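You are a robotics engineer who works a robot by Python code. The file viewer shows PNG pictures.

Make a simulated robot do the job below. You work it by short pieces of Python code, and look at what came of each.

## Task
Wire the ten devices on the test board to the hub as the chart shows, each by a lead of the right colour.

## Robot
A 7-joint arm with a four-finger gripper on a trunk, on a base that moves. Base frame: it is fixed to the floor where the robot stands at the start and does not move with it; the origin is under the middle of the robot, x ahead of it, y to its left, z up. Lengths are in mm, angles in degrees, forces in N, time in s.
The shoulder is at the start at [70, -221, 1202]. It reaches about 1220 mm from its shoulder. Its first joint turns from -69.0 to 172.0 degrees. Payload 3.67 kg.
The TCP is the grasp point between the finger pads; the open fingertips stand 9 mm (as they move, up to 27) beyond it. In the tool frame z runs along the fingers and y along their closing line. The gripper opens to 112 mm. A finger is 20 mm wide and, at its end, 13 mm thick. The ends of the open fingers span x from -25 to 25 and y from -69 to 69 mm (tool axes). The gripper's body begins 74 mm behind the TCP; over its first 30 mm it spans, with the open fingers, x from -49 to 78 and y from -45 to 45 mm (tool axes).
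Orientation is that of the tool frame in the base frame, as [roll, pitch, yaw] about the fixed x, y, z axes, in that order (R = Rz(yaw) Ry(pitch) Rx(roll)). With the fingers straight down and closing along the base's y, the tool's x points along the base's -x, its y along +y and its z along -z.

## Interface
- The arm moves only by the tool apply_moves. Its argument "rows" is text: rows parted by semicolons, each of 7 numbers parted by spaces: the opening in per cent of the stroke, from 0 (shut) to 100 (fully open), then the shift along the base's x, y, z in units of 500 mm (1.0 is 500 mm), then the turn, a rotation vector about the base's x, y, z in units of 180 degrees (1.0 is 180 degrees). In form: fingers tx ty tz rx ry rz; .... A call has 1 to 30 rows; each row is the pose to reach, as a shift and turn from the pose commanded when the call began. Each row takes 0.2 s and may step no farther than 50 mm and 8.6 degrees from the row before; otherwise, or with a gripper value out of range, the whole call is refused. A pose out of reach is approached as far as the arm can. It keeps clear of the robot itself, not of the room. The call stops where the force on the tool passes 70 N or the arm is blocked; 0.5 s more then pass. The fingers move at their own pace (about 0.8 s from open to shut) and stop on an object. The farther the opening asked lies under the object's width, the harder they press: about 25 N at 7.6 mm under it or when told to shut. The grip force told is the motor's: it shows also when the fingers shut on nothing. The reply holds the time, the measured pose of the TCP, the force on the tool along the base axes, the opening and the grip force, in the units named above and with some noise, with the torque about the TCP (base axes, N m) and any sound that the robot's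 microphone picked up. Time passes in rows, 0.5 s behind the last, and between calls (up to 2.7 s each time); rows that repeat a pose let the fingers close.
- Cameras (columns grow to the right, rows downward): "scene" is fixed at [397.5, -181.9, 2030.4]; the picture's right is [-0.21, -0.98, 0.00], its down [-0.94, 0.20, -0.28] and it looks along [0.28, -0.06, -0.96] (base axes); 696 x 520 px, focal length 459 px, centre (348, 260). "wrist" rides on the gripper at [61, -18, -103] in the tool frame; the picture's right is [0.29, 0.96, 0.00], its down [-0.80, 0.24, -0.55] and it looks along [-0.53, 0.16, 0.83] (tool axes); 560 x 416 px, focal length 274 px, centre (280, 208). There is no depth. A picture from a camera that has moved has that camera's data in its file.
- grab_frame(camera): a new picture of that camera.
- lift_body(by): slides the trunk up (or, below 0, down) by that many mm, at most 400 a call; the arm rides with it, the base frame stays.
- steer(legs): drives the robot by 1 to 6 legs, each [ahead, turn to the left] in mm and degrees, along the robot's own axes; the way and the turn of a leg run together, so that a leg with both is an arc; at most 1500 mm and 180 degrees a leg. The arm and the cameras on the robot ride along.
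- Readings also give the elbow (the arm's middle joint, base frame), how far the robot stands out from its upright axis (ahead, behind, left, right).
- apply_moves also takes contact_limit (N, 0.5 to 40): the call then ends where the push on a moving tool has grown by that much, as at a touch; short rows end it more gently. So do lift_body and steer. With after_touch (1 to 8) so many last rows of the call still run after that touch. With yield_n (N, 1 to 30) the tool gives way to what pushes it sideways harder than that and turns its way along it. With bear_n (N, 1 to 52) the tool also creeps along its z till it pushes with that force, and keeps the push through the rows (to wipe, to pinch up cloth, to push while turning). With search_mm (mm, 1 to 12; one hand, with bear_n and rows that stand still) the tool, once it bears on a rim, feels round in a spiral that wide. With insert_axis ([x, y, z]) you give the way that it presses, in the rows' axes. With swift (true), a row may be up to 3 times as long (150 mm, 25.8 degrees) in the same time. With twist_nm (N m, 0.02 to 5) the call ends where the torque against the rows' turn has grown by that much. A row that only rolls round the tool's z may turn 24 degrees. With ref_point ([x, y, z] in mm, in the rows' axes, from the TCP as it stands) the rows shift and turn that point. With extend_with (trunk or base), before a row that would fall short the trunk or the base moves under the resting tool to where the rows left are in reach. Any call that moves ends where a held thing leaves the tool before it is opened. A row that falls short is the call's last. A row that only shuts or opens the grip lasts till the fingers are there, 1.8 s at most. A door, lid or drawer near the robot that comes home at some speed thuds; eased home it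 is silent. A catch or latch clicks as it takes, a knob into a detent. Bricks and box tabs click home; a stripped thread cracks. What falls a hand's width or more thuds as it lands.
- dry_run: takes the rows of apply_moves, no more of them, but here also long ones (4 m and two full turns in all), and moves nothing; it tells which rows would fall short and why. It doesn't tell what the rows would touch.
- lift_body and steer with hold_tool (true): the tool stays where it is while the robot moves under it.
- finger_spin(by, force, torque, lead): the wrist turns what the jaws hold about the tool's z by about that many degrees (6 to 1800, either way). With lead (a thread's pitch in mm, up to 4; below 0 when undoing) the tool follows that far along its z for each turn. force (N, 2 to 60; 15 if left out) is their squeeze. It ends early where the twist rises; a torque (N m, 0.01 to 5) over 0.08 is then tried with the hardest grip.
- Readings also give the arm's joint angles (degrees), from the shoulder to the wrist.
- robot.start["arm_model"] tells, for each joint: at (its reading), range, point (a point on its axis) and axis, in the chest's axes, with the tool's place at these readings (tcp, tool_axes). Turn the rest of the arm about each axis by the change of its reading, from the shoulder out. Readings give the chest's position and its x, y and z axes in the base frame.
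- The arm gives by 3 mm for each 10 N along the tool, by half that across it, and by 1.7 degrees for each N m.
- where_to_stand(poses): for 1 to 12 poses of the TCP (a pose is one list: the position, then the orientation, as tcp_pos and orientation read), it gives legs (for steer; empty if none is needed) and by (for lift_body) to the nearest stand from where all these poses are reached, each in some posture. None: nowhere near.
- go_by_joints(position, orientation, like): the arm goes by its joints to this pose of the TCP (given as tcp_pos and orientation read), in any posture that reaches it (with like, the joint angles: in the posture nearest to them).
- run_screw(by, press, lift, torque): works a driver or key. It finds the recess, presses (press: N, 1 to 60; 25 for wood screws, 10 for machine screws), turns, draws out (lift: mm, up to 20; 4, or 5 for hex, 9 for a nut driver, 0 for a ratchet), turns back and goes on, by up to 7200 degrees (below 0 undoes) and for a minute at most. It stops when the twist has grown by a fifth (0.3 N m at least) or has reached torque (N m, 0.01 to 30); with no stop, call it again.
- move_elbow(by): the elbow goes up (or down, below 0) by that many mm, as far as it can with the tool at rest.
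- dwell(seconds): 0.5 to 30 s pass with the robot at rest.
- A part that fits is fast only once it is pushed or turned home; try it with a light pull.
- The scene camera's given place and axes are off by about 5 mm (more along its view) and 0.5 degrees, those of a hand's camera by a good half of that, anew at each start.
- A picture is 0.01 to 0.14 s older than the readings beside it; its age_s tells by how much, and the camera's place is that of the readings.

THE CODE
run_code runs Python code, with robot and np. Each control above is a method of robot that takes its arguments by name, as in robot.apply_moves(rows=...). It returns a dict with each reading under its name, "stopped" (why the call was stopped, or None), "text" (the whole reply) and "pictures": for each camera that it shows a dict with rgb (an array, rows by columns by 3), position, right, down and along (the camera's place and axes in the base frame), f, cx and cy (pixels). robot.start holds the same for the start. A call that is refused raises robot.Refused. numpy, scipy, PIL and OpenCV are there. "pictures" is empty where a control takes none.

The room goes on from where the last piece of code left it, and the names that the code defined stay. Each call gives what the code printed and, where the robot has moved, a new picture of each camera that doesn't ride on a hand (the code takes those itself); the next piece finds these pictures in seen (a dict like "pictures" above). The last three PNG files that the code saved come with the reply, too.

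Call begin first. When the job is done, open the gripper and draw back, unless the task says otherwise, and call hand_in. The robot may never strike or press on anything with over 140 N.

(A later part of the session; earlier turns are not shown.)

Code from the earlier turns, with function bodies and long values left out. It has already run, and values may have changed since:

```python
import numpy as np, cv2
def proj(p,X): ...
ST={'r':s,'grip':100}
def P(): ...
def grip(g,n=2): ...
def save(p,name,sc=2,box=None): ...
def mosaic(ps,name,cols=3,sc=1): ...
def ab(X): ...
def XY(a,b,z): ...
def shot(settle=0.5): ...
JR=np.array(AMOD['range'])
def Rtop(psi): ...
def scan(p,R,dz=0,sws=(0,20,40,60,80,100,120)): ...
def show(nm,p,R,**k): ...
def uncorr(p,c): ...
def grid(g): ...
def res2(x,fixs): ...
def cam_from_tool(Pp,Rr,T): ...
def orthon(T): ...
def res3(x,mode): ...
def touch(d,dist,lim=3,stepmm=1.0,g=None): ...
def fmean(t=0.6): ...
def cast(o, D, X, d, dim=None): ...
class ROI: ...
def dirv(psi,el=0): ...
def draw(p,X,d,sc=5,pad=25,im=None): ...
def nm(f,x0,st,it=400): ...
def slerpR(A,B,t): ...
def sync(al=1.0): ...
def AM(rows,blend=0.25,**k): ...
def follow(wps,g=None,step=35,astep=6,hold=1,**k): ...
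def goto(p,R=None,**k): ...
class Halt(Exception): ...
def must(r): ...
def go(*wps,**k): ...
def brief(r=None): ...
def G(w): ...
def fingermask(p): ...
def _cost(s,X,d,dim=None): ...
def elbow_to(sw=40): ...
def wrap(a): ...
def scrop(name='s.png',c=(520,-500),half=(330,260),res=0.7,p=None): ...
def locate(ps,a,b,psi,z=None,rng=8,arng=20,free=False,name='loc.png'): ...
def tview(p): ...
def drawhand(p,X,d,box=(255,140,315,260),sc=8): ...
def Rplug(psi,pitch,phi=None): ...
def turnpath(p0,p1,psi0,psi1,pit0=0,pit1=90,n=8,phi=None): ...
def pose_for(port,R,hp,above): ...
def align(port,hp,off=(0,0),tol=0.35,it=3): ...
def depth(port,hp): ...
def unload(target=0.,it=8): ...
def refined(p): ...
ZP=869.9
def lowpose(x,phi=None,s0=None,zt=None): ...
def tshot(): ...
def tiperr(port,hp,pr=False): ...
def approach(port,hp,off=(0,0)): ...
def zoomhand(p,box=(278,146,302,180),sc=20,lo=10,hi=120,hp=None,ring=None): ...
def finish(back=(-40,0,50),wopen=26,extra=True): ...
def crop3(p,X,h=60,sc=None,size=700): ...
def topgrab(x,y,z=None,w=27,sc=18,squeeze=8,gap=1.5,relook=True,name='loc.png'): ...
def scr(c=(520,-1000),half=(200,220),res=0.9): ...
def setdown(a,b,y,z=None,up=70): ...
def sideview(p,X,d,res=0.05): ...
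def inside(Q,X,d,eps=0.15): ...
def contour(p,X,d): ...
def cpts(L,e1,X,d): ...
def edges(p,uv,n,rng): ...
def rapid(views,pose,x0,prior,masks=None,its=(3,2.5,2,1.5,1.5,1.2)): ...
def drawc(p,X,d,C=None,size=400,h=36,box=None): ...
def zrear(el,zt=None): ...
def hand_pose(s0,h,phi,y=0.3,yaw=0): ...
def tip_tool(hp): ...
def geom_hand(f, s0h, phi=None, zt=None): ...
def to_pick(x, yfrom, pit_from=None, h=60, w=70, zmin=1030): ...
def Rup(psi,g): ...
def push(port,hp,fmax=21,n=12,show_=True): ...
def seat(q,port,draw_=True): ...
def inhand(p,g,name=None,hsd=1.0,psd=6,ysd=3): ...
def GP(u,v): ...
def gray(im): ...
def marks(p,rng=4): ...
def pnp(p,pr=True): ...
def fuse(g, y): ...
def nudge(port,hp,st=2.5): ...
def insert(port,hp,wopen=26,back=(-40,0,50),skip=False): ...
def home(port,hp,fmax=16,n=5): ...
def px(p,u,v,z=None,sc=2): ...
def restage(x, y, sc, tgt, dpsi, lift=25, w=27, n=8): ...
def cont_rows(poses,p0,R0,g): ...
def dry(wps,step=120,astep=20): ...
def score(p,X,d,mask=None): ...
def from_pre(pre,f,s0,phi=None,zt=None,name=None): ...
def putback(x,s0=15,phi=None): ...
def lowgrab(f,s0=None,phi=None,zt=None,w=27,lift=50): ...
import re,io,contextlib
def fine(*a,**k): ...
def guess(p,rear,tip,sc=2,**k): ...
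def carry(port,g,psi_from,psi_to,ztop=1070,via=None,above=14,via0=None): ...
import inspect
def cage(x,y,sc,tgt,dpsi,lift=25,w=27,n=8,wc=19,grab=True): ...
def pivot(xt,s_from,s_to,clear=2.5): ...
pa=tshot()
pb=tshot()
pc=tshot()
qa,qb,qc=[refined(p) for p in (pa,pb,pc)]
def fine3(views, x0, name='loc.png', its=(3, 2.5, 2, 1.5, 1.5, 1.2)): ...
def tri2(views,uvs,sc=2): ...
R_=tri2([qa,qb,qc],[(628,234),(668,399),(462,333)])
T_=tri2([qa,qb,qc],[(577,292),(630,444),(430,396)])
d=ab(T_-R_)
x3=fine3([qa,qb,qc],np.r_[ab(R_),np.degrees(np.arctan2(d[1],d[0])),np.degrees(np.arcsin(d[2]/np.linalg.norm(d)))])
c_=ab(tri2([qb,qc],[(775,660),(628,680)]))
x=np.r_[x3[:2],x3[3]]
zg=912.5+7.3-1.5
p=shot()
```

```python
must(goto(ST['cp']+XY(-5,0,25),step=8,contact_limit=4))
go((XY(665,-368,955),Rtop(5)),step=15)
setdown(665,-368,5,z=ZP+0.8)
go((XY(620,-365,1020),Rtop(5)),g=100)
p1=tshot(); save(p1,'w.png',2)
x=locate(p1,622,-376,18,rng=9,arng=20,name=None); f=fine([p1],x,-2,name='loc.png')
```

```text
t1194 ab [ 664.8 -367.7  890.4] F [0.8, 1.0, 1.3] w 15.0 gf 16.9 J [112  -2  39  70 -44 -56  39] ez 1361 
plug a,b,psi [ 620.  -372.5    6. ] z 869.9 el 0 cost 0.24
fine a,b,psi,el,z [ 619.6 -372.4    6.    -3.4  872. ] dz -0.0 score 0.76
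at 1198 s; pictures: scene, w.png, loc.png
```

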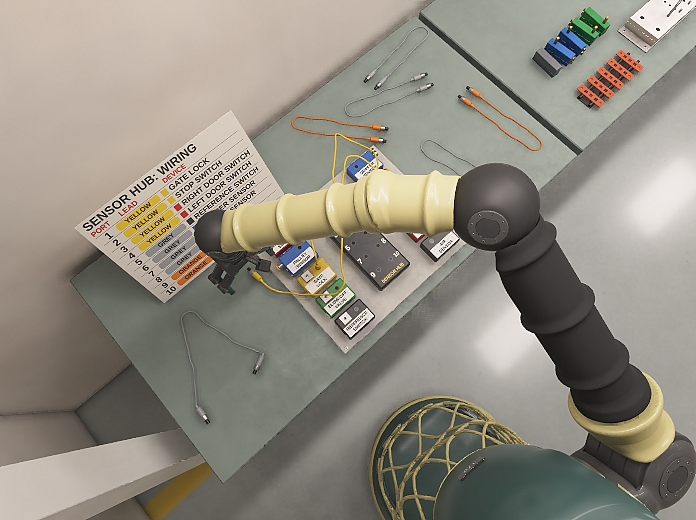

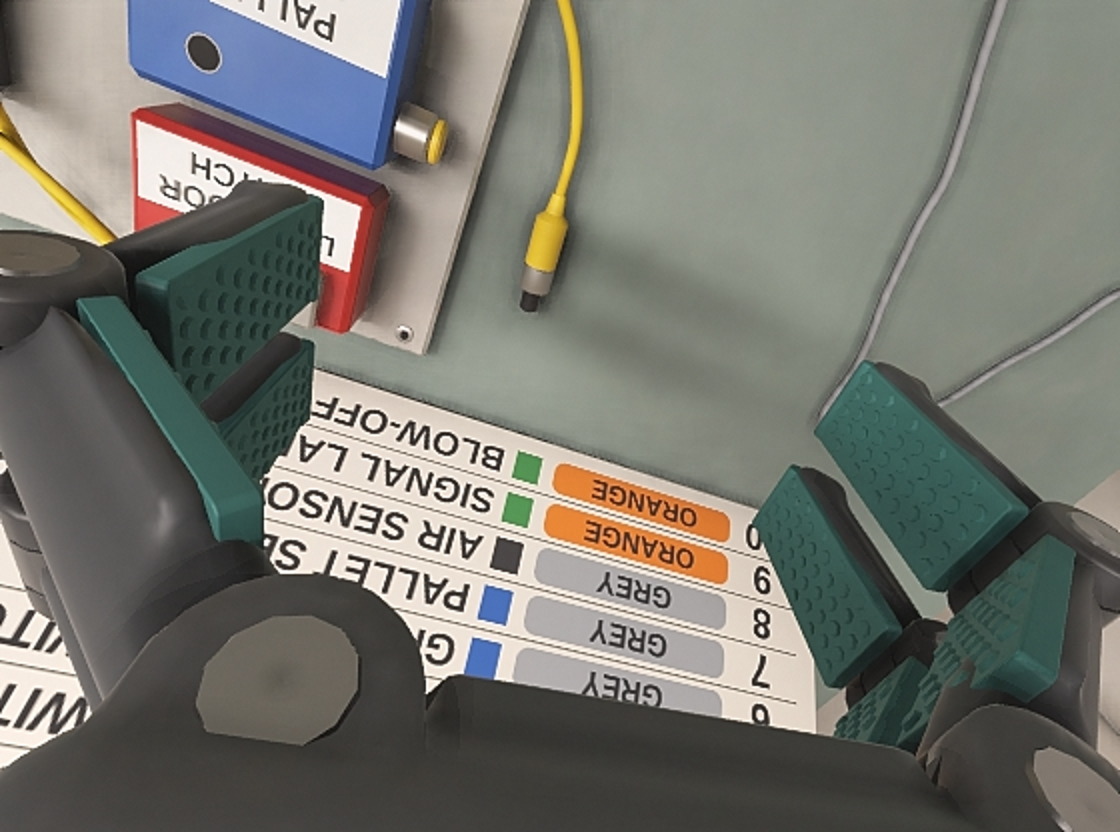

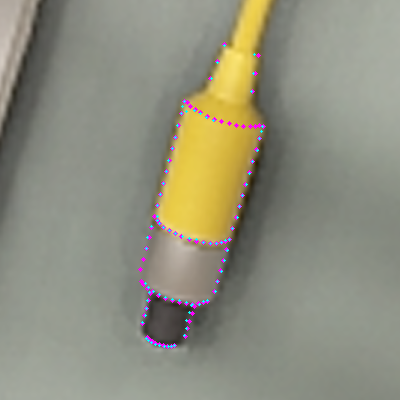

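```python
go((XY(610,-365,1040),Rtop(90)),(XY(600,-365,1040),Rtop(170)),g=G(60))
elbow_to(35)
fh=f.copy(); fh[2]=2
to_pick(fh,170,w=60)
p2=tshot(); f=fine([p1,p2],f,f[3],name=None)
fh=f.copy(); fh[2]=min(f[2],3); fh[1]+=0.4
g0,yy=lowgrab(fh); g=fuse(g0,yy)
```

```text
swivel 63 -> 37
t1210 ab [ 618.1 -373.3  956.8] F [0.3, 0.5, -0.6] w 59.4 gf 0.1 J [ 126   -8   30  109 -150  -56  -29] ez 1471 
fine a,b,psi,el,z [ 618.8 -372.2    5.7   -2.6  871.3] dz -0.2 score 0.72
touch -0.3 stopped in row 7: th pos err [-0.54 -1.09 -0.28]
fine a,b,psi,el,z [ 617.3 -371.6    5.2   -3.1  871.8] dz -0.0 score 0.73
from pre [13.8  8.5 21.9] yaw off 2.2 side 0.3
t1217 ab [ 619.1 -370.   894.7] F [-0.9, -0.1, -0.4] w 14.8 gf 25.1 J [ 119   -9   28  107 -154  -59  -27] ez 1416 
geom [13.8  8.5 21.9] seen [12.7  8.2 21.5 -0.3 -1.4] tip lat diff -0.5 y -1.5 res 0.12
use [13.   7.9 23.9 -0.1 -1.7]
at 1219 s; pictures: scene, pre.png, hand.png
```

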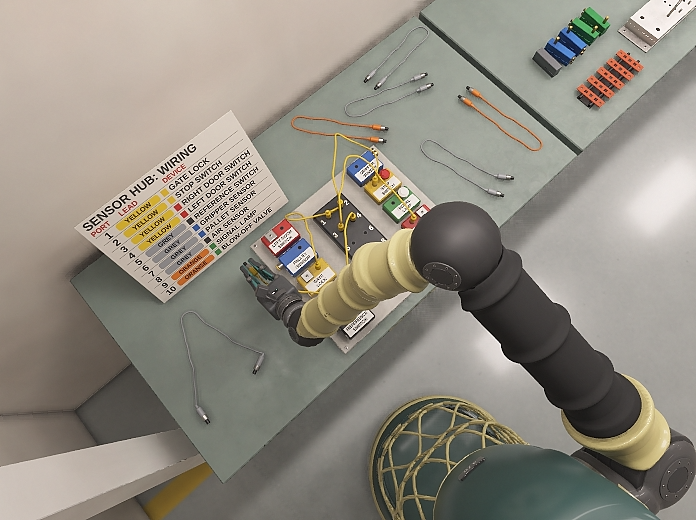

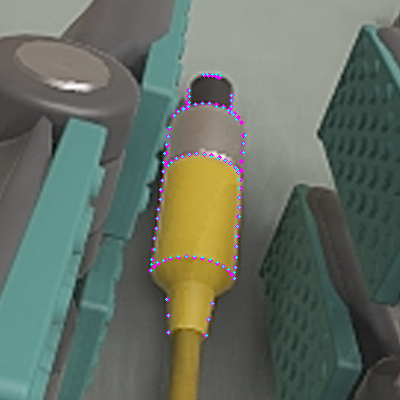

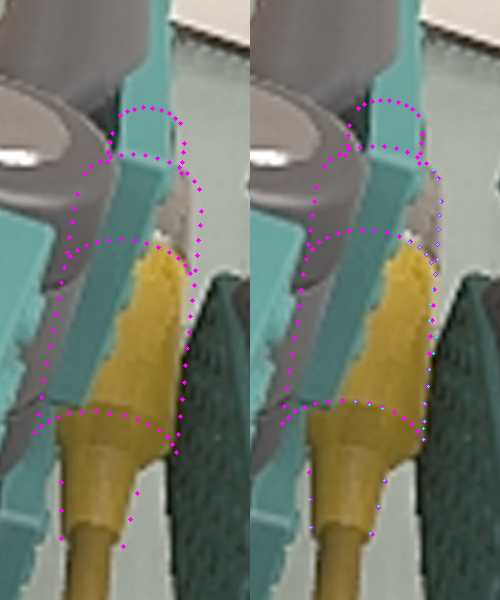

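```python
hp=carry('left',g,3,-92,ztop=1070,via=(650,-480))
elbow_to(35)
p=shot(); save(p,'w.png',2); pnp(p)
scrop('s.png',c=(600,-520),half=(220,180),res=0.45)
```

```text
t1233 ab [ 679.7 -523.3  961.5] F [0.3, -0.4, 0.5] w 14.8 gf 24.2 J [115  20  41  79 -29 -48 -68] ez 1384 
swivel 45 -> 35
pnp ['pal', 'pal', 'pal'] res 0.17 vs reading [0.52 0.68 2.03]
at 1235 s; pictures: scene, w.png, s.png
```

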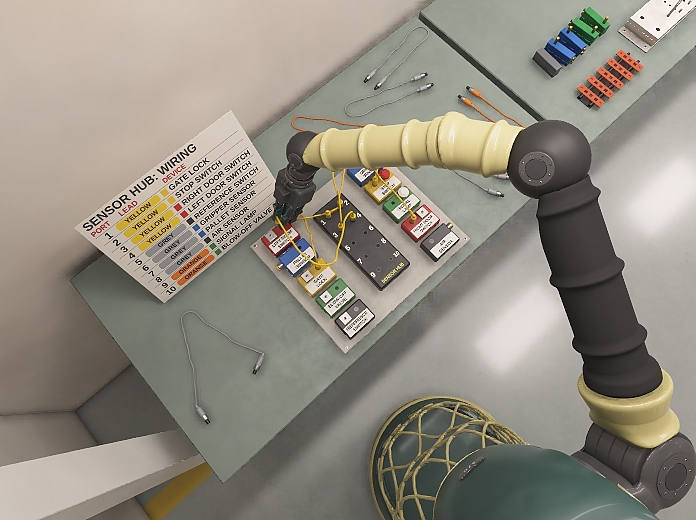

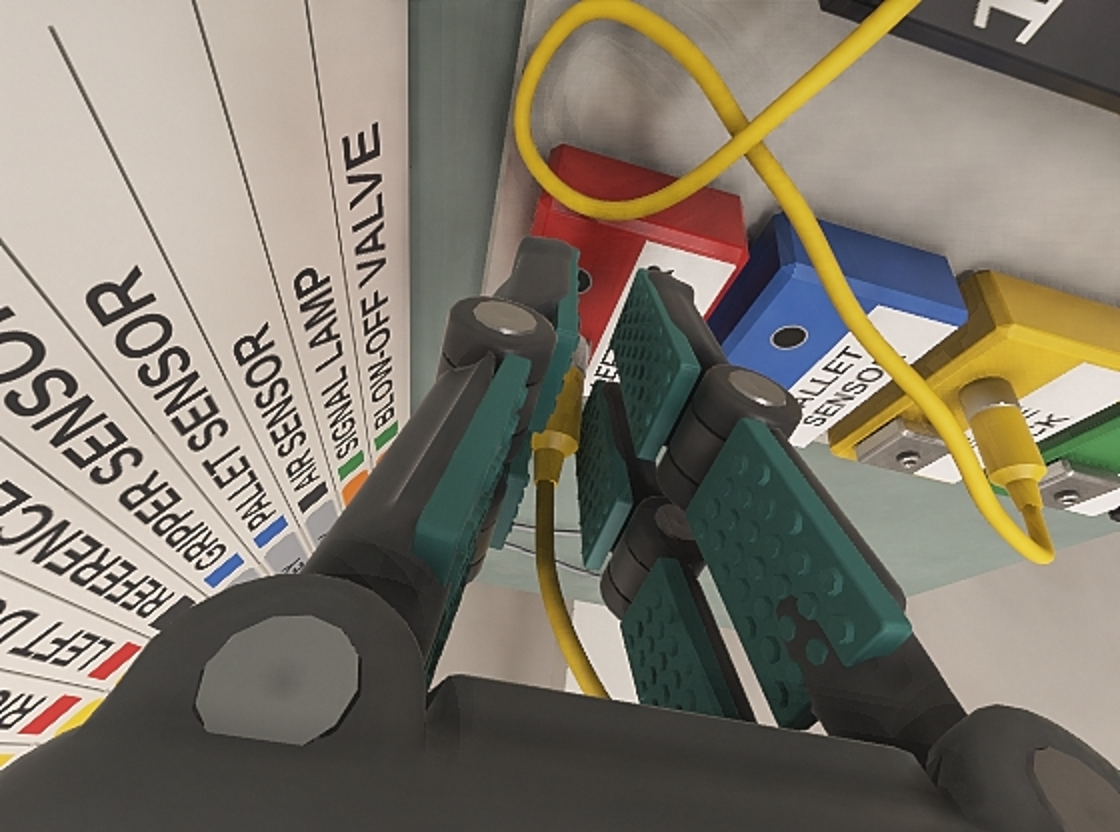

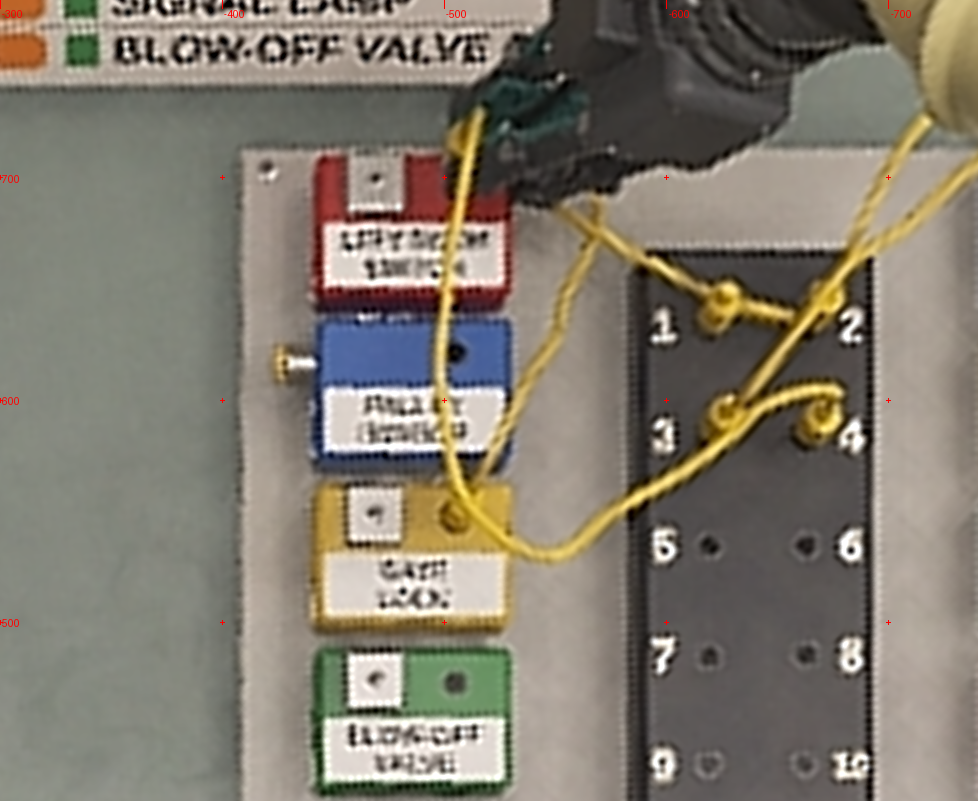

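```python
def retreat(back,d=50,lim=2.5):
    R=ST['cR']
    r=goto(ST['cp']-R[:,2]*d,R,step=8,contact_limit=lim)
    if r['stopped']: brief(r); print('CAUGHT?',fmean()); return False
    r=goto(ST['cp']+XY(*back),R,step=8,contact_limit=lim); brief(r)
    if r['stopped']: print('CAUGHT?',fmean()); return False
    return True
def finish(back=(-40,0,50),wopen=26,extra=True):
    unload(); z0=P()[2]; f=unload(-3.5,4); print('pull',round(f,1),'gave',round(P()[2]-z0,1)); unload(0,3)
    grip(G(wopen)); ST['rel']=shot(0)
    if back is not None: return retreat(back)
ok=insert('left',hp,back=(0,-30,50)); print(ok)
p=shot(); save(p,'w.png',2)
```

```text
pnp ['pal', 'pal', 'pal'] res 0.21 vs reading [0.54 0.66 1.89]
hover err [ 0.91  1.41 14.01] 3
low err [-1.08  0.01  5.11] 2
touch at [ 0.66  0.06 -1.08] 3 F [0.1  2.89 0.56] stopped
nudge F [2.1 2.2 3.2] tip [ 0.8 -0.1 -1.7] 3
nudge F [1.5 0.  3.9] tip [ 0.2  0.2 -3.9] 2
  0 F [0.6 0.1 9.2] tip [ 1.5 -1.  -4.2] 2 
  1 F [-0.6  1.5 10.4] tip [ 1.   0.1 -5.4] 2 
  2 F [0.6 0.3 8.5] tip [ 1.  -0.1 -8.1] 2 
  >> heard: snap
  3 F [0.4 0.  9.7] tip [ 1.2 -0.4 -9.4] 2 
  home F [ 0.3  0.  15.5] tip [  0.6   0.6 -10.2] 2 
  home F [ 1.4 -0.7 16.8] tip [ 1.5 -0.3 -9.5] 2 
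pull -2.8 gave 0.1
t1268 ab [ 678.5 -576.5 1035.4] F [0.2, -0.2, 1.1] w 25.8 gf 0.0 J [124  20  32  79 -16 -52 -78] ez 1450 
True
at 1269 s; pictures: scene, w.png
```

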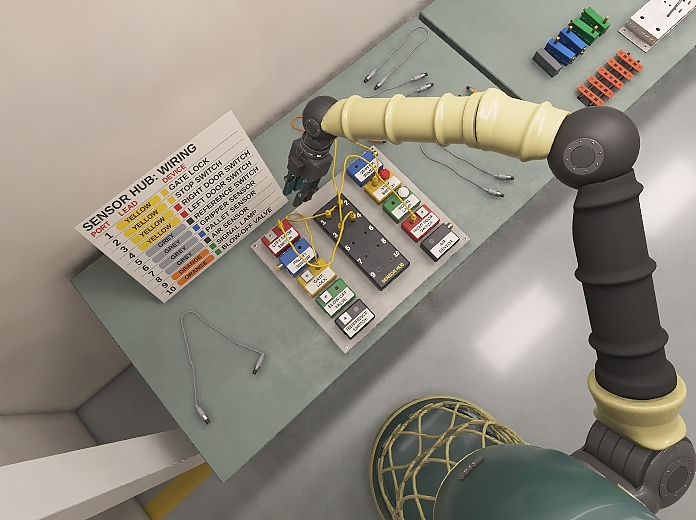

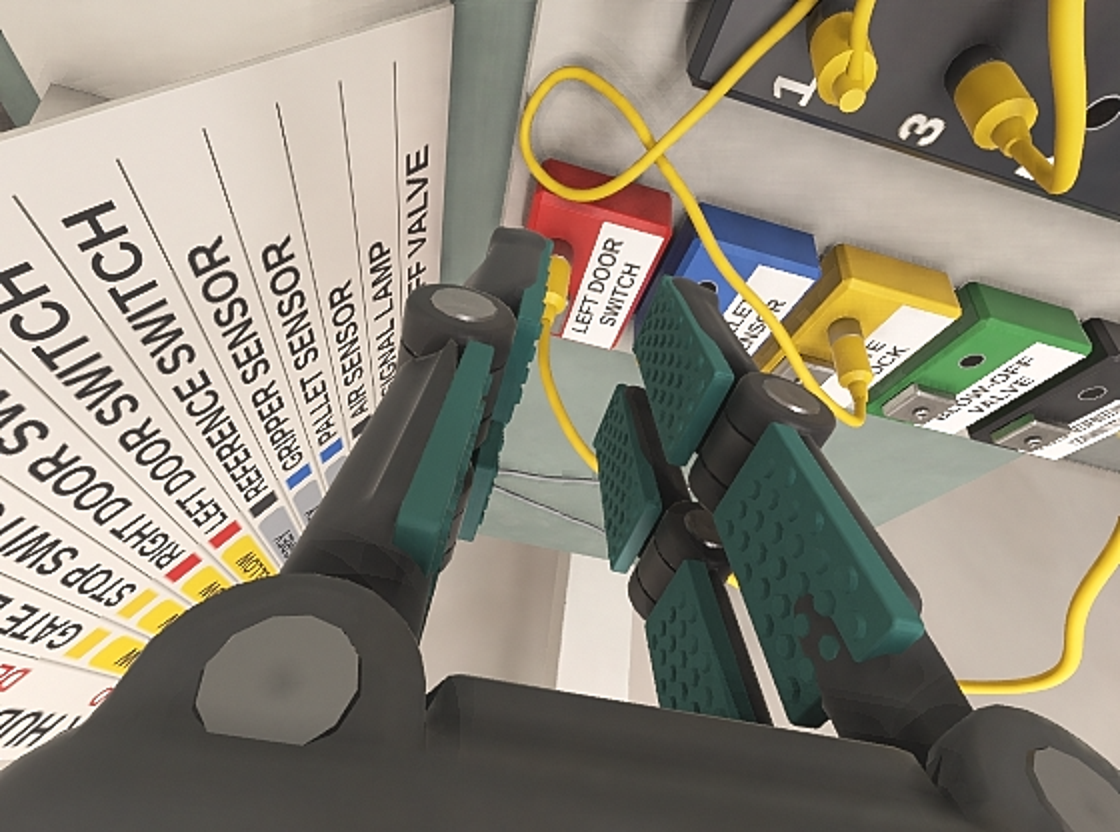

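```python
go((XY(660,-600,1150),ST['cR']),step=15)
grip(100)
go((XY(600,-620,1160),Rtop(40)),(XY(560,-620,1160),Rtop(0)),step=20)
elbow_to(38)
pa=tshot(); save(pa,'w.png',2)
go((XY(450,-420,1160),Rtop(0)),step=25)
pb=tshot(); save(pb,'w2.png',2)
def feas(a,b,hs=range(-180,180,15),sws=(25,40,55)):
    out=[]
    for h in hs:
        pl,Rl=lowpose(np.array([a,b,h]),25,13); best=-99
        for sw,q,e,ez in scan(pl,Rl,sws=sws):
            m=np.min(np.minimum(q-JR[:,0],JR[:,1]-q))
            if e<0.01 and m>best: best=m;qq=q
        out.append('%d:%d'%(h,best) if best>2 else '')
    print((a,b),' '.join(o for o in out if o))
import time; t0=time.time()
for pt in [(470,-250),(480,-100),(600,-200),(450,-340),(450,-950),(620,-1000),(750,-900),(620,-1170),(790,-1090)]: feas(*pt)
print(time.time()-t0)
```

```text
swivel -2 -> 36
(470, -250) -180:8 -45:5 -30:9 -15:13 0:14 15:6 60:19 75:33 90:40 105:38 120:35 135:30 150:25 165:19
(480, -100) 0:4 15:9 60:7 75:24 90:25 105:24 120:21 135:16 150:9
(600, -200) -30:6 -15:11 0:15 15:8 60:25 75:33 90:32 105:29 120:24 135:17 150:4
(450, -340) -180:13 -165:7 -150:3 -90:4 -75:4 -60:5 -45:7 -30:10 -15:15 0:14 45:6 60:22 75:27 90:34 105:41 120:44 135:39 150:34 165:23
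(450, -950) -180:4 -165:7 -150:12 -135:17 -120:22 -105:26 -90:30 -75:27 -60:21 -45:7 0:20 15:24 30:29 45:31 60:35 75:47 90:40 105:27 120:17 135:9 150:5 165:3
(620, -1000) -135:8 -120:18 -105:26 -90:34 -75:42 -60:31 -45:14 0:21 15:48 30:55 45:60 60:58 75:39 90:20
(750, -900) -105:20 -90:31 -75:36 -60:40 -45:28 -30:10 0:7 15:44 30:66 45:65 60:52 75:34
(620, -1170) -135:11 -120:23 -105:34 -90:43 -75:40 -60:24 -45:5 -15:15 0:53 15:57 30:63 45:50 60:30
(790, -1090) -90:28 -75:45 -60:41 -45:25 -30:4 0:51 15:55 30:42 45:6
24.644856214523315
at 1282 s; pictures: scene, w.png, w2.png
```

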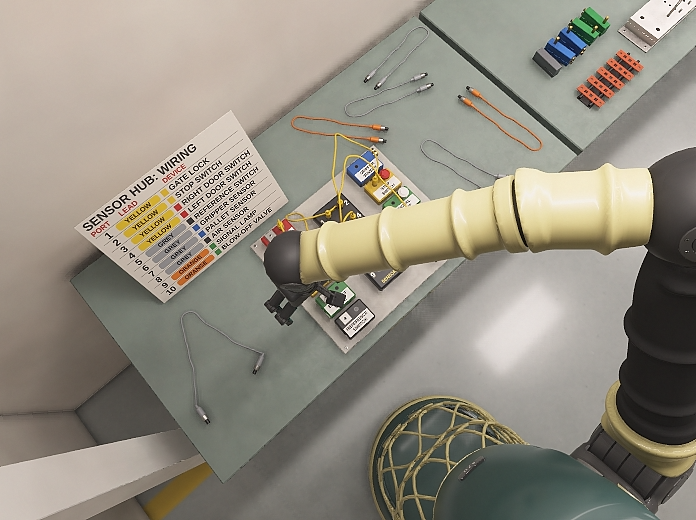

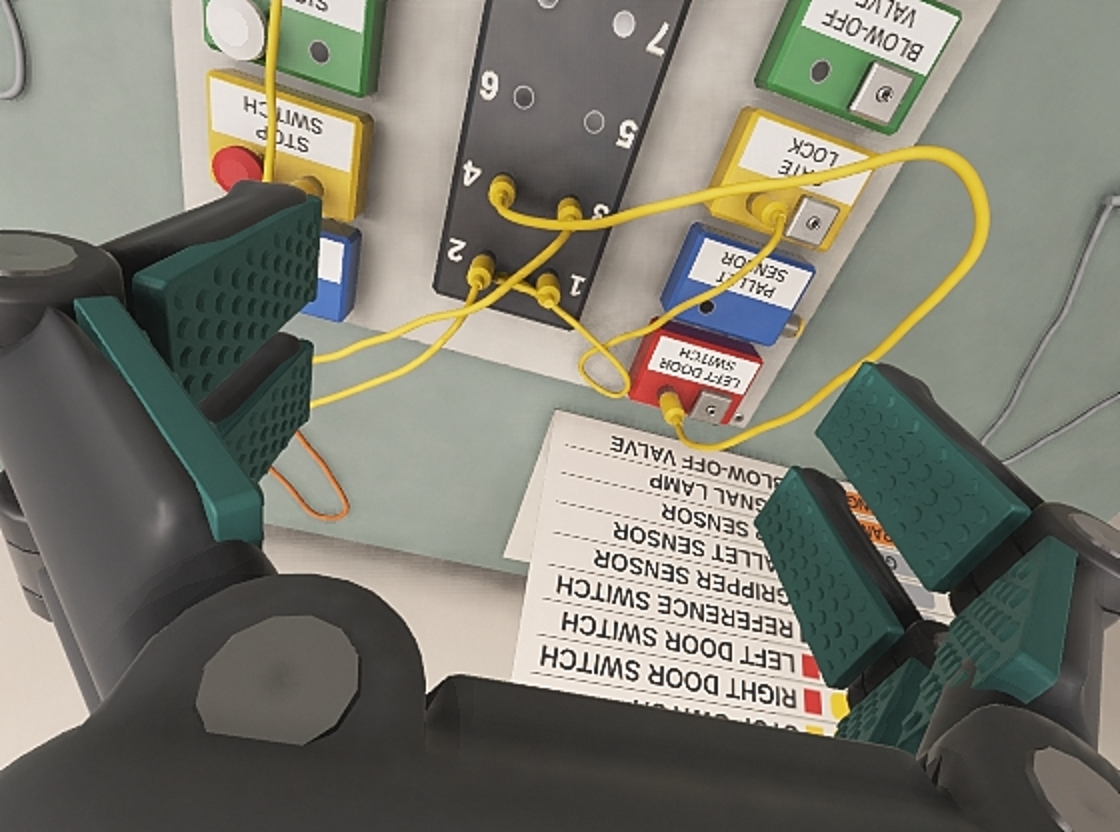

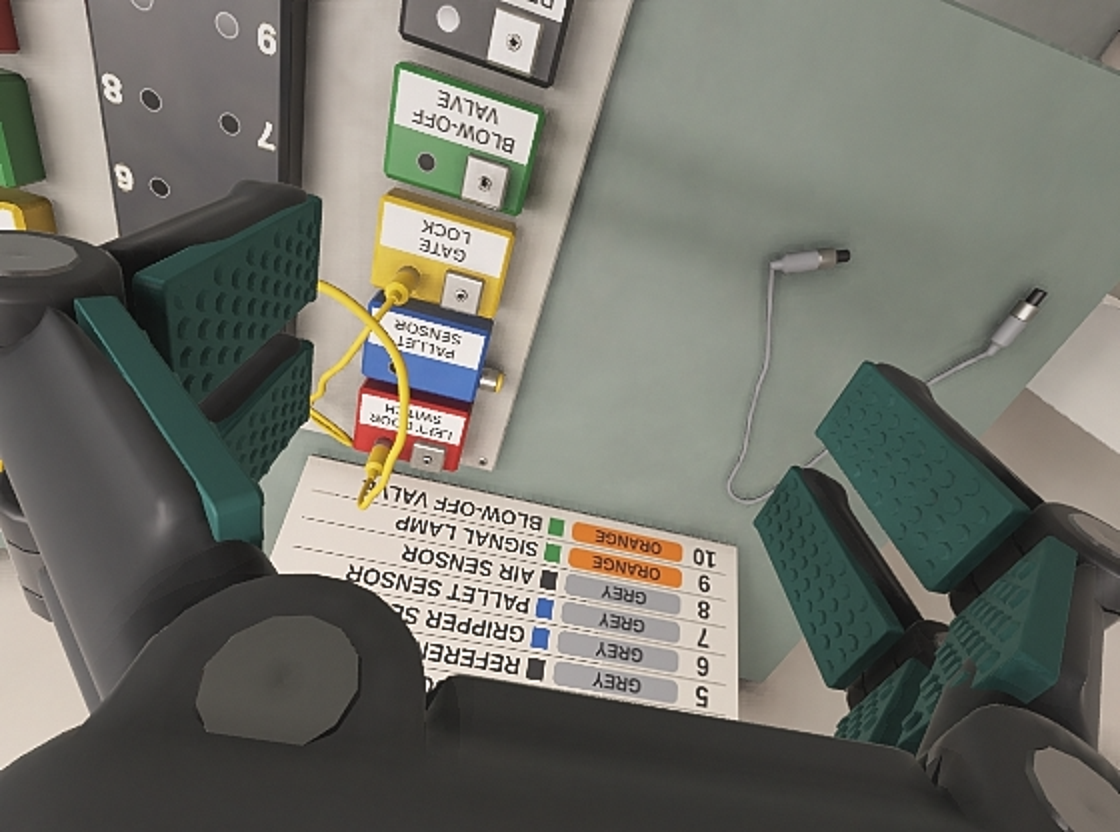

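```python
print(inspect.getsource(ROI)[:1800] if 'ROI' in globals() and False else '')
print(px(pb,778,265),px(pb,848,255),px(pb,998,343),px(pb,1040,290))
go((XY(455,-240,1100),Rtop(60)),(XY(455,-240,1010),Rtop(113)),step=25)
elbow_to(40)
p1=tshot(); save(p1,'w.png',2)
x=locate(p1,468,-252,112,rng=8,arng=10,name=None); f=fine([p1],x,0,name='loc.png')
```

```text
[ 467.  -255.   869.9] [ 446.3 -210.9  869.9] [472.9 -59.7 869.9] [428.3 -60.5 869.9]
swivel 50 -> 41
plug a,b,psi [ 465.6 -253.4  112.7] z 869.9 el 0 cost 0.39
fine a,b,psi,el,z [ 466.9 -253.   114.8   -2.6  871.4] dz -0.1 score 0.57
at 1288 s; pictures: scene, w.png, loc.png
```

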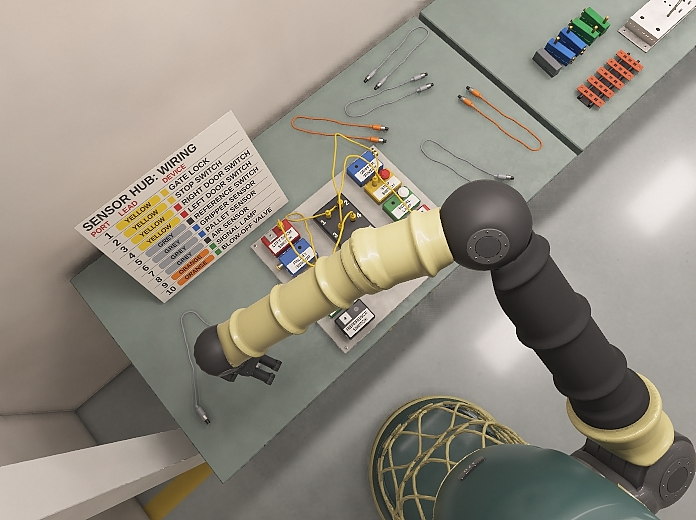

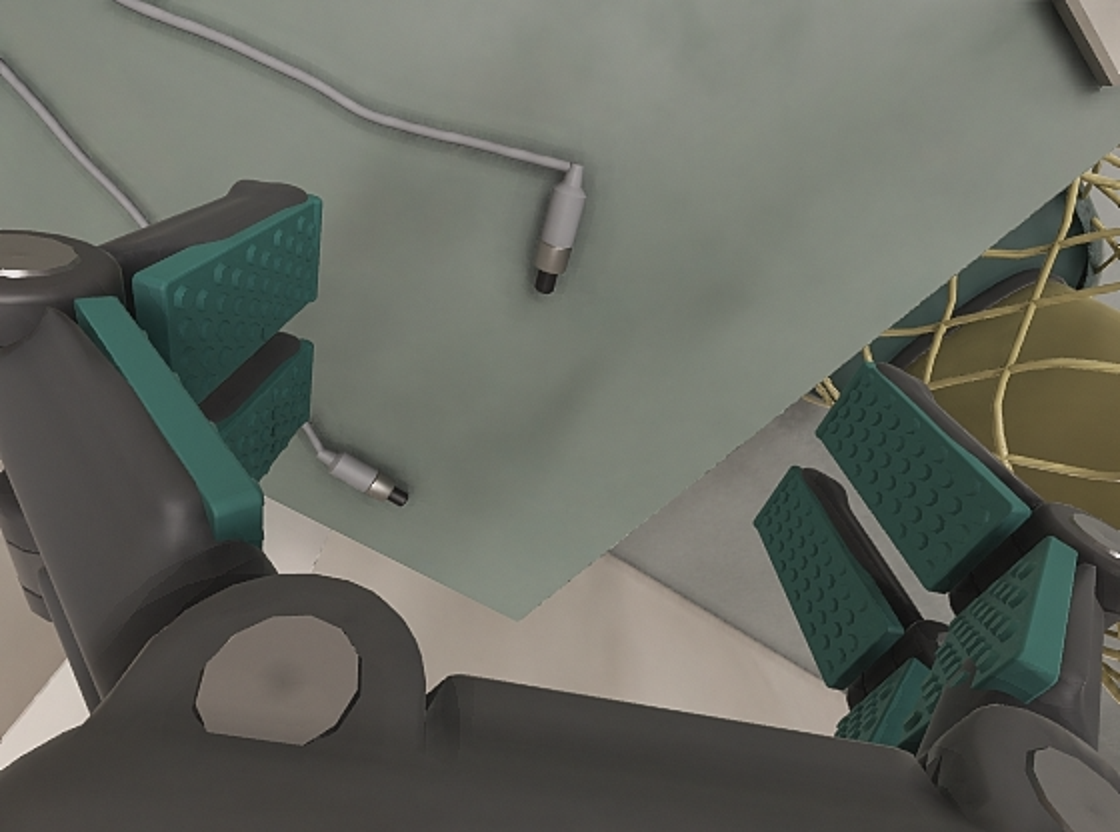

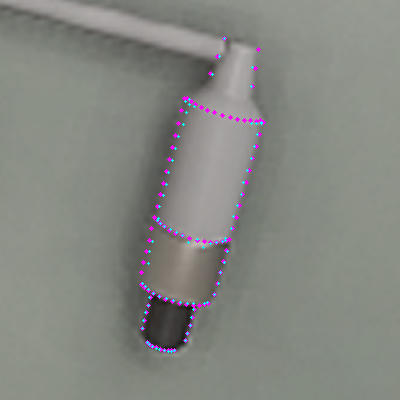

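```python
xt,y=restage(f,f[2],25,(455,-275),43)
go((XY(440,-265,1010),Rtop(y)),g=100)
p1=tshot(); save(p1,'w.png',2)
x=locate(p1,*xt,rng=8,arng=20,name=None); f=fine([p1],x,-2,name='loc.png')
pl,Rl=lowpose(f,25,13); show('low',pl,Rl,sws=(25,40,55))
```

```text
t1293 ab [ 454.4 -231.1  889.3] F [0.5, -0.4, 0.8] w 14.8 gf 19.1 J [118  -7  48  94 -56 -48 -40] ez 1416 
t1300 ab [ 431.6 -266.2  889.4] F [-0.1, -0.4, 0.0] w 14.9 gf 18.4 J [116  -1  53 100 -66 -52 -77] ez 1396 
plug a,b,psi [ 457.9 -260.8  174.8] z 869.9 el 0 cost 0.72
fine a,b,psi,el,z [ 456.4 -259.5  178.4  -12.3  877.4] dz -0.0 score 0.24
low
    25 [ 103  -17   29   58    7 -104   33] margin 6 ez 1271 
    40 [  99  -11   41   58   -4 -104   41] margin 11 ez 1242 
    55 [  94   -6   54   58  -15 -105   48] margin 10 ez 1203
at 1304 s; pictures: scene, w.png, loc.png
```

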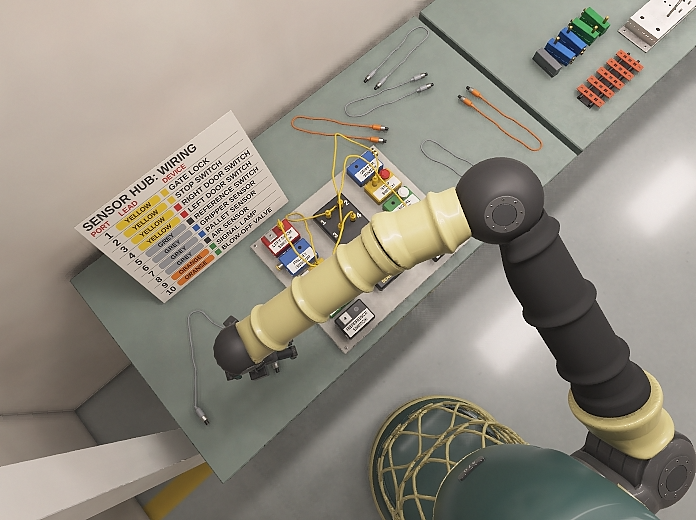

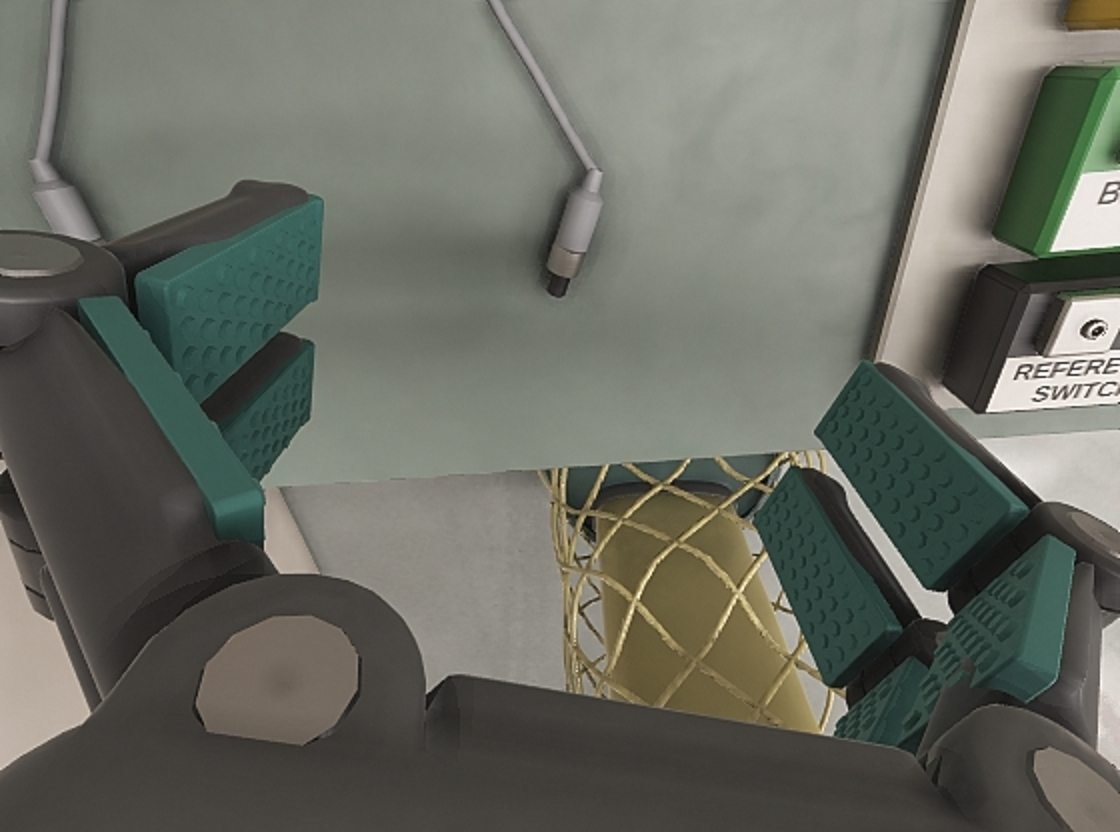

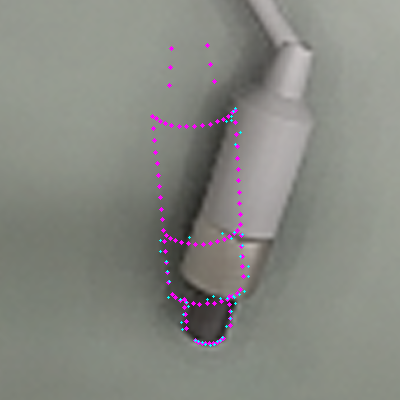

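```python
def g2(p,rear,tip,sc=2,name='loc.png',el=-2):
    A=px(p,*rear,sc=sc);B=px(p,*tip,sc=sc); psi=np.degrees(np.arctan2(B[1]-A[1],B[0]-A[0]))
    m=(A+B)/2-23.6*np.array([np.cos(np.radians(psi)),np.sin(np.radians(psi)),0])
    return fine([p],np.r_[m[:2],psi],el,name=name,ds=(-3,0,3))
def seek(p,x,rng=9,arng=12,name='loc.png',zt=None):
    # coarse search on smoothed edge strength, then the fine fit
    lab=cv2.cvtColor(p['rgb'].astype(np.float32)/255,cv2.COLOR_RGB2LAB); lab=cv2.GaussianBlur(lab,(0,0),1.0)
    gx=cv2.Sobel(lab,cv2.CV_32F,1,0)/8; gy=cv2.Sobel(lab,cv2.CV_32F,0,1)/8; M=fingermask(p)
    out=[]
    for dp in np.arange(-arng,arng+.1,4):
        d=dirv(x[2]+dp,-2.5); X0=XY(x[0],x[1],zrear(-2.5,zt))+24*dirv(x[2])-24*d
        L,e1,uv,n=contour(p,X0,d); J=np.array([proj(p,X0+24*d+v)-proj(p,X0+24*d) for v in (XY(1,0,0),XY(0,1,0))])
        for da in np.arange(-rng,rng+.1,1.0):
            db=np.arange(-rng,rng+.1,1.0); U=uv[None]+(da*J[0]+db[:,None]*J[1])[:,None]
            u=np.clip(U[...,0].astype(int),0,559); v=np.clip(U[...,1].astype(int),0,415)
            gn=np.linalg.norm(gx[v,u]*n[None,:,0,None]+gy[v,u]*n[None,:,1,None],axis=2); gn=np.minimum(gn,5)*(~M[v,u])
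            s_=gn.mean(1); i=np.argmax(s_); A=ab(X0); out.append((s_[i],A[0]+da,A[1]+db[i],x[2]+dp))
    out.sort(reverse=True); best=None; tried=[]
    for o in out:
        if any(abs(o[1]-t[1])+abs(o[2]-t[2])<4 and abs(o[3]-t[3])<6 for t in tried): continue
        tried.append(o)
        with contextlib.redirect_stdout(io.StringIO()): f=fine([p],np.array(o[1:]),-2.5,zt=zt,name=None)
        if best is None or ST['score']>best[0]: best=(ST['score'],f)
        if len(tried)>=3: break
    return fine([p],best[1],best[1][3],zt=zt,name=name)
f=g2(p1,(588,196),(556,296),name=None)
f_=seek(p1,xt)
y=f[2]-180
go((XY(450,-265,1050),Rtop(70)),(XY(455,-265,1050),Rtop(y)),g=G(70))
elbow_to(40)
to_pick(f,f[2]+180)
p2=tshot(); save(p2,'w.png',2); f=fine([p1,p2],f,f[3],name='loc.png')
```

```text
fine a,b,psi,el,z [ 454.7 -274.6  157.7   -2.1  871.2] dz -0.0 score 0.67
fine a,b,psi,el,z [ 454.7 -274.6  157.7   -2.   871.1] dz -0.0 score 0.67
swivel 13 -> 39
t1317 ab [ 456.4 -276.7  952.9] F [-0.1, 0.0, -0.1] w 70.3 gf 0.1 J [ 94   8  65  72 -14 -89  67] ez 1215 
fine a,b,psi,el,z [ 456.1 -276.4  157.5   -2.3  871.3] dz -0.1 score 0.64
at 1318 s; pictures: scene, w.png, loc.png
```

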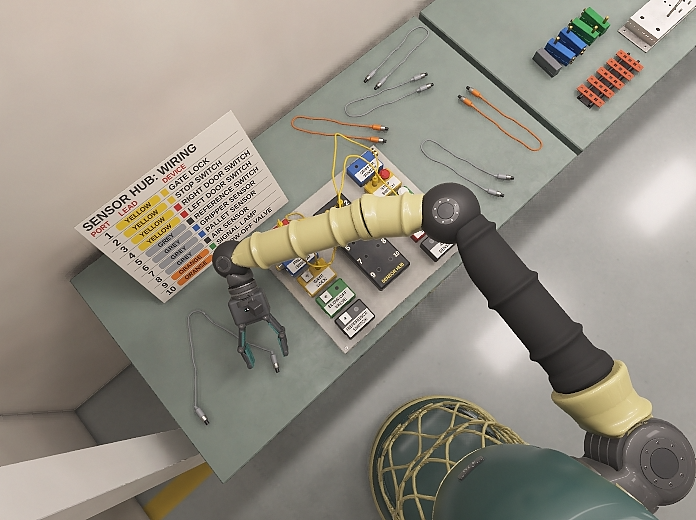

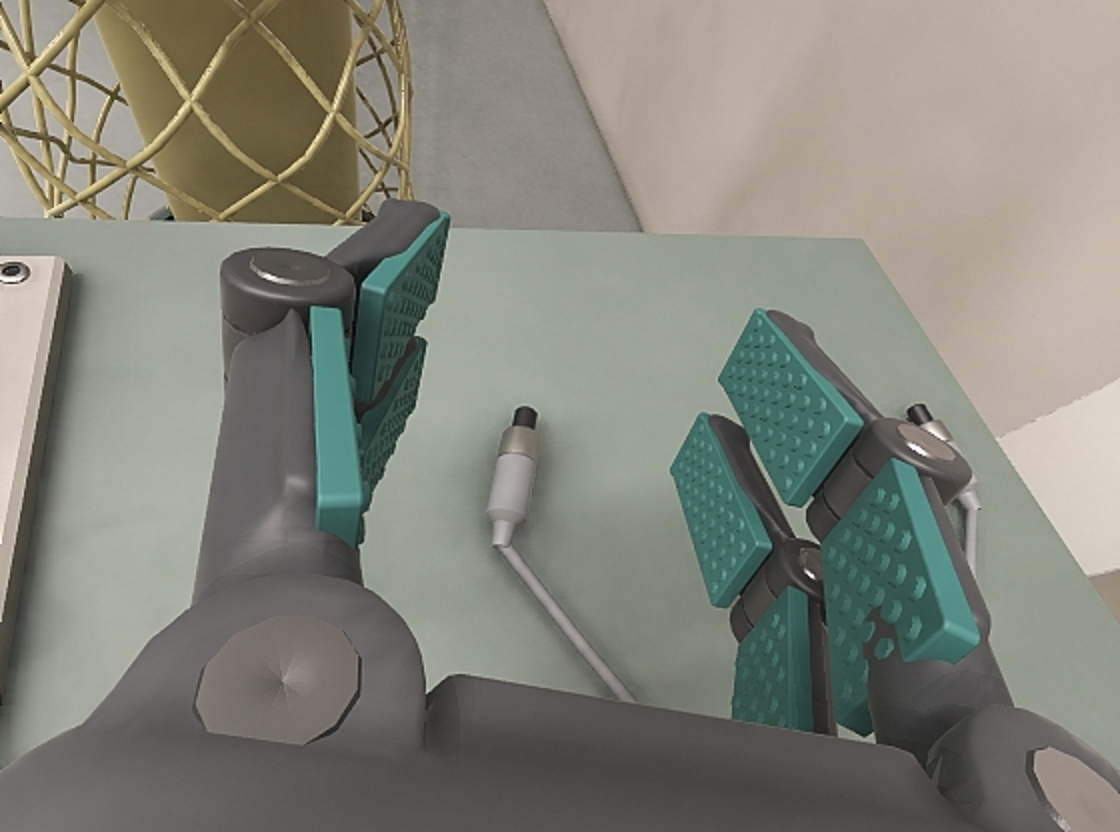

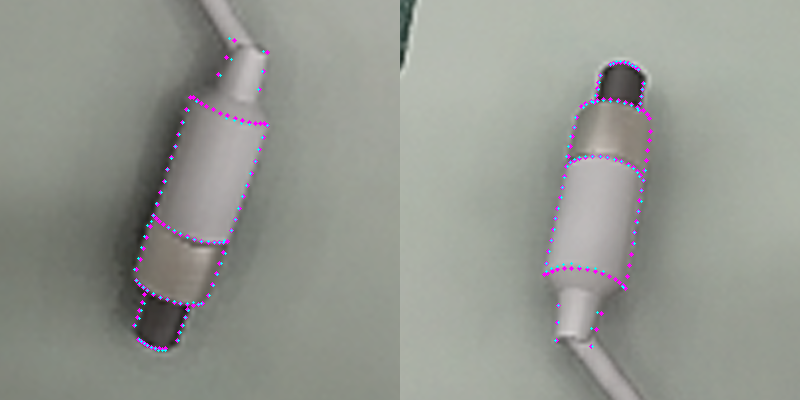

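```python
elbow_to(28); print('elbow',ab(np.array(ST['r']['elbow'])))
pl,Rl=lowpose(f,25,12); print('wrist approx',ab(pl-Rl[:,2]*250))
p2=tshot(); f=fine([p1,p2],f,f[3],name=None)
g0,yy=lowgrab(f); g=fuse(g0,yy)
```

```text
swivel 67 -> 28
elbow [ 348.55 -596.66 1341.4 ]
wrist approx [ 665.24 -363.03 1000.23]
fine a,b,psi,el,z [ 455.2 -275.8  157.4   -1.9  871. ] dz -0.1 score 0.63
touch -0.1 stopped in row 11: t pos err [ 0.08  1.43 -0.08]
fine a,b,psi,el,z [ 455.  -276.5  156.6   -2.4  871.4] dz -0.0 score 0.56
fine a,b,psi,el,z [ 454.9 -276.5  156.7   -2.2  871.3] dz -0.0 score 0.57
from pre [12.1  8.2 22.8] yaw off -0.8 side 0.7
t1326 ab [ 453.3 -275.2  893.2] F [-0.7, 0.1, 0.1] w 15.3 gf 23.9 J [106  -8  31  70  16 -88  42] ez 1299 
geom [12.1  8.2 22.8] seen [12.4  7.8 22.4 -0.2  0.1] tip lat diff -0.6 y -0.4 res 0.12
use [12.   7.6 24.8 -0.  -0.6]
at 1328 s; pictures: scene, pre.png, hand.png
```

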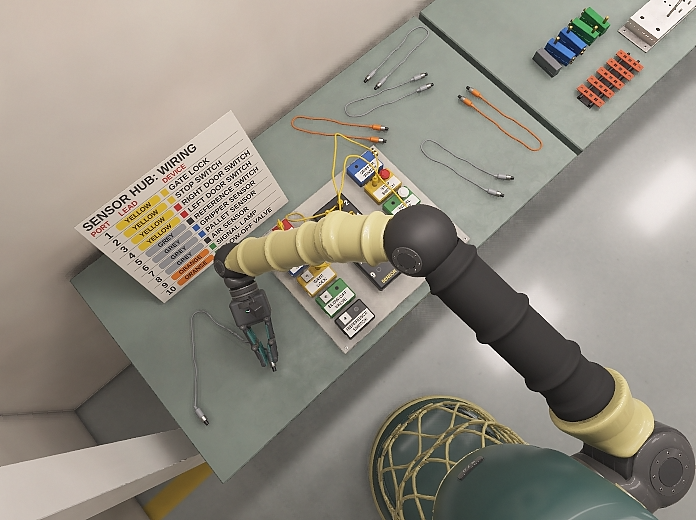

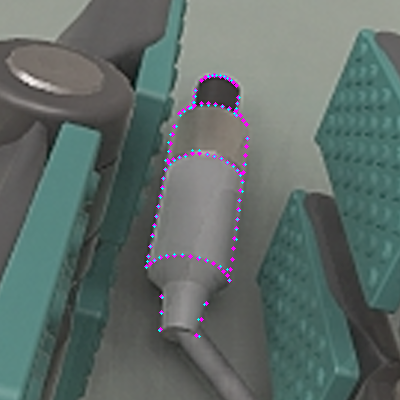

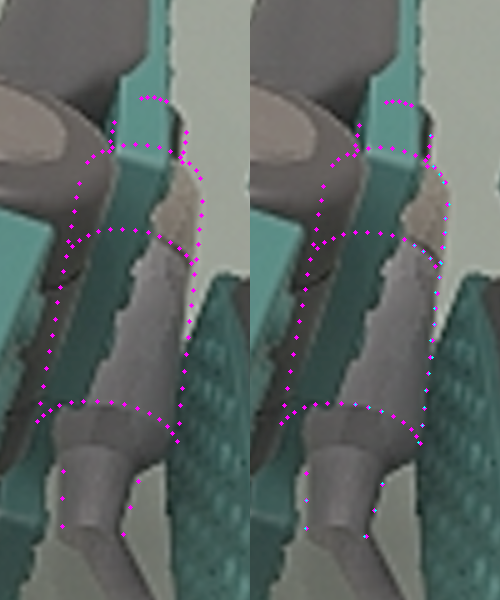

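```python
hp=carry('ref',g,f[2],180,ztop=1035,via=(385,-470))
elbow_to(38)
p=shot(); save(p,'w.png',2); pnp(p)
scrop('s.png',c=(520,-360),half=(330,240),res=0.7)
```

```text
t1341 ab [ 369.3 -500.9  964. ] F [-1.1, 0.3, 0.1] w 15.3 gf 25.0 J [ 143    8   30  136 -112  -31  121] ez 1583 
swivel 24 -> 37
pnp [6, 7, 8, 9, 10, 'grip', '7', '9', 'hub', 'hub', 'ref', 'ref', 'ref', 'ref', 'ref', 'ref'] res 0.27 vs reading [0.8  0.35 0.38]
at 1343 s; pictures: scene, w.png, s.png
```

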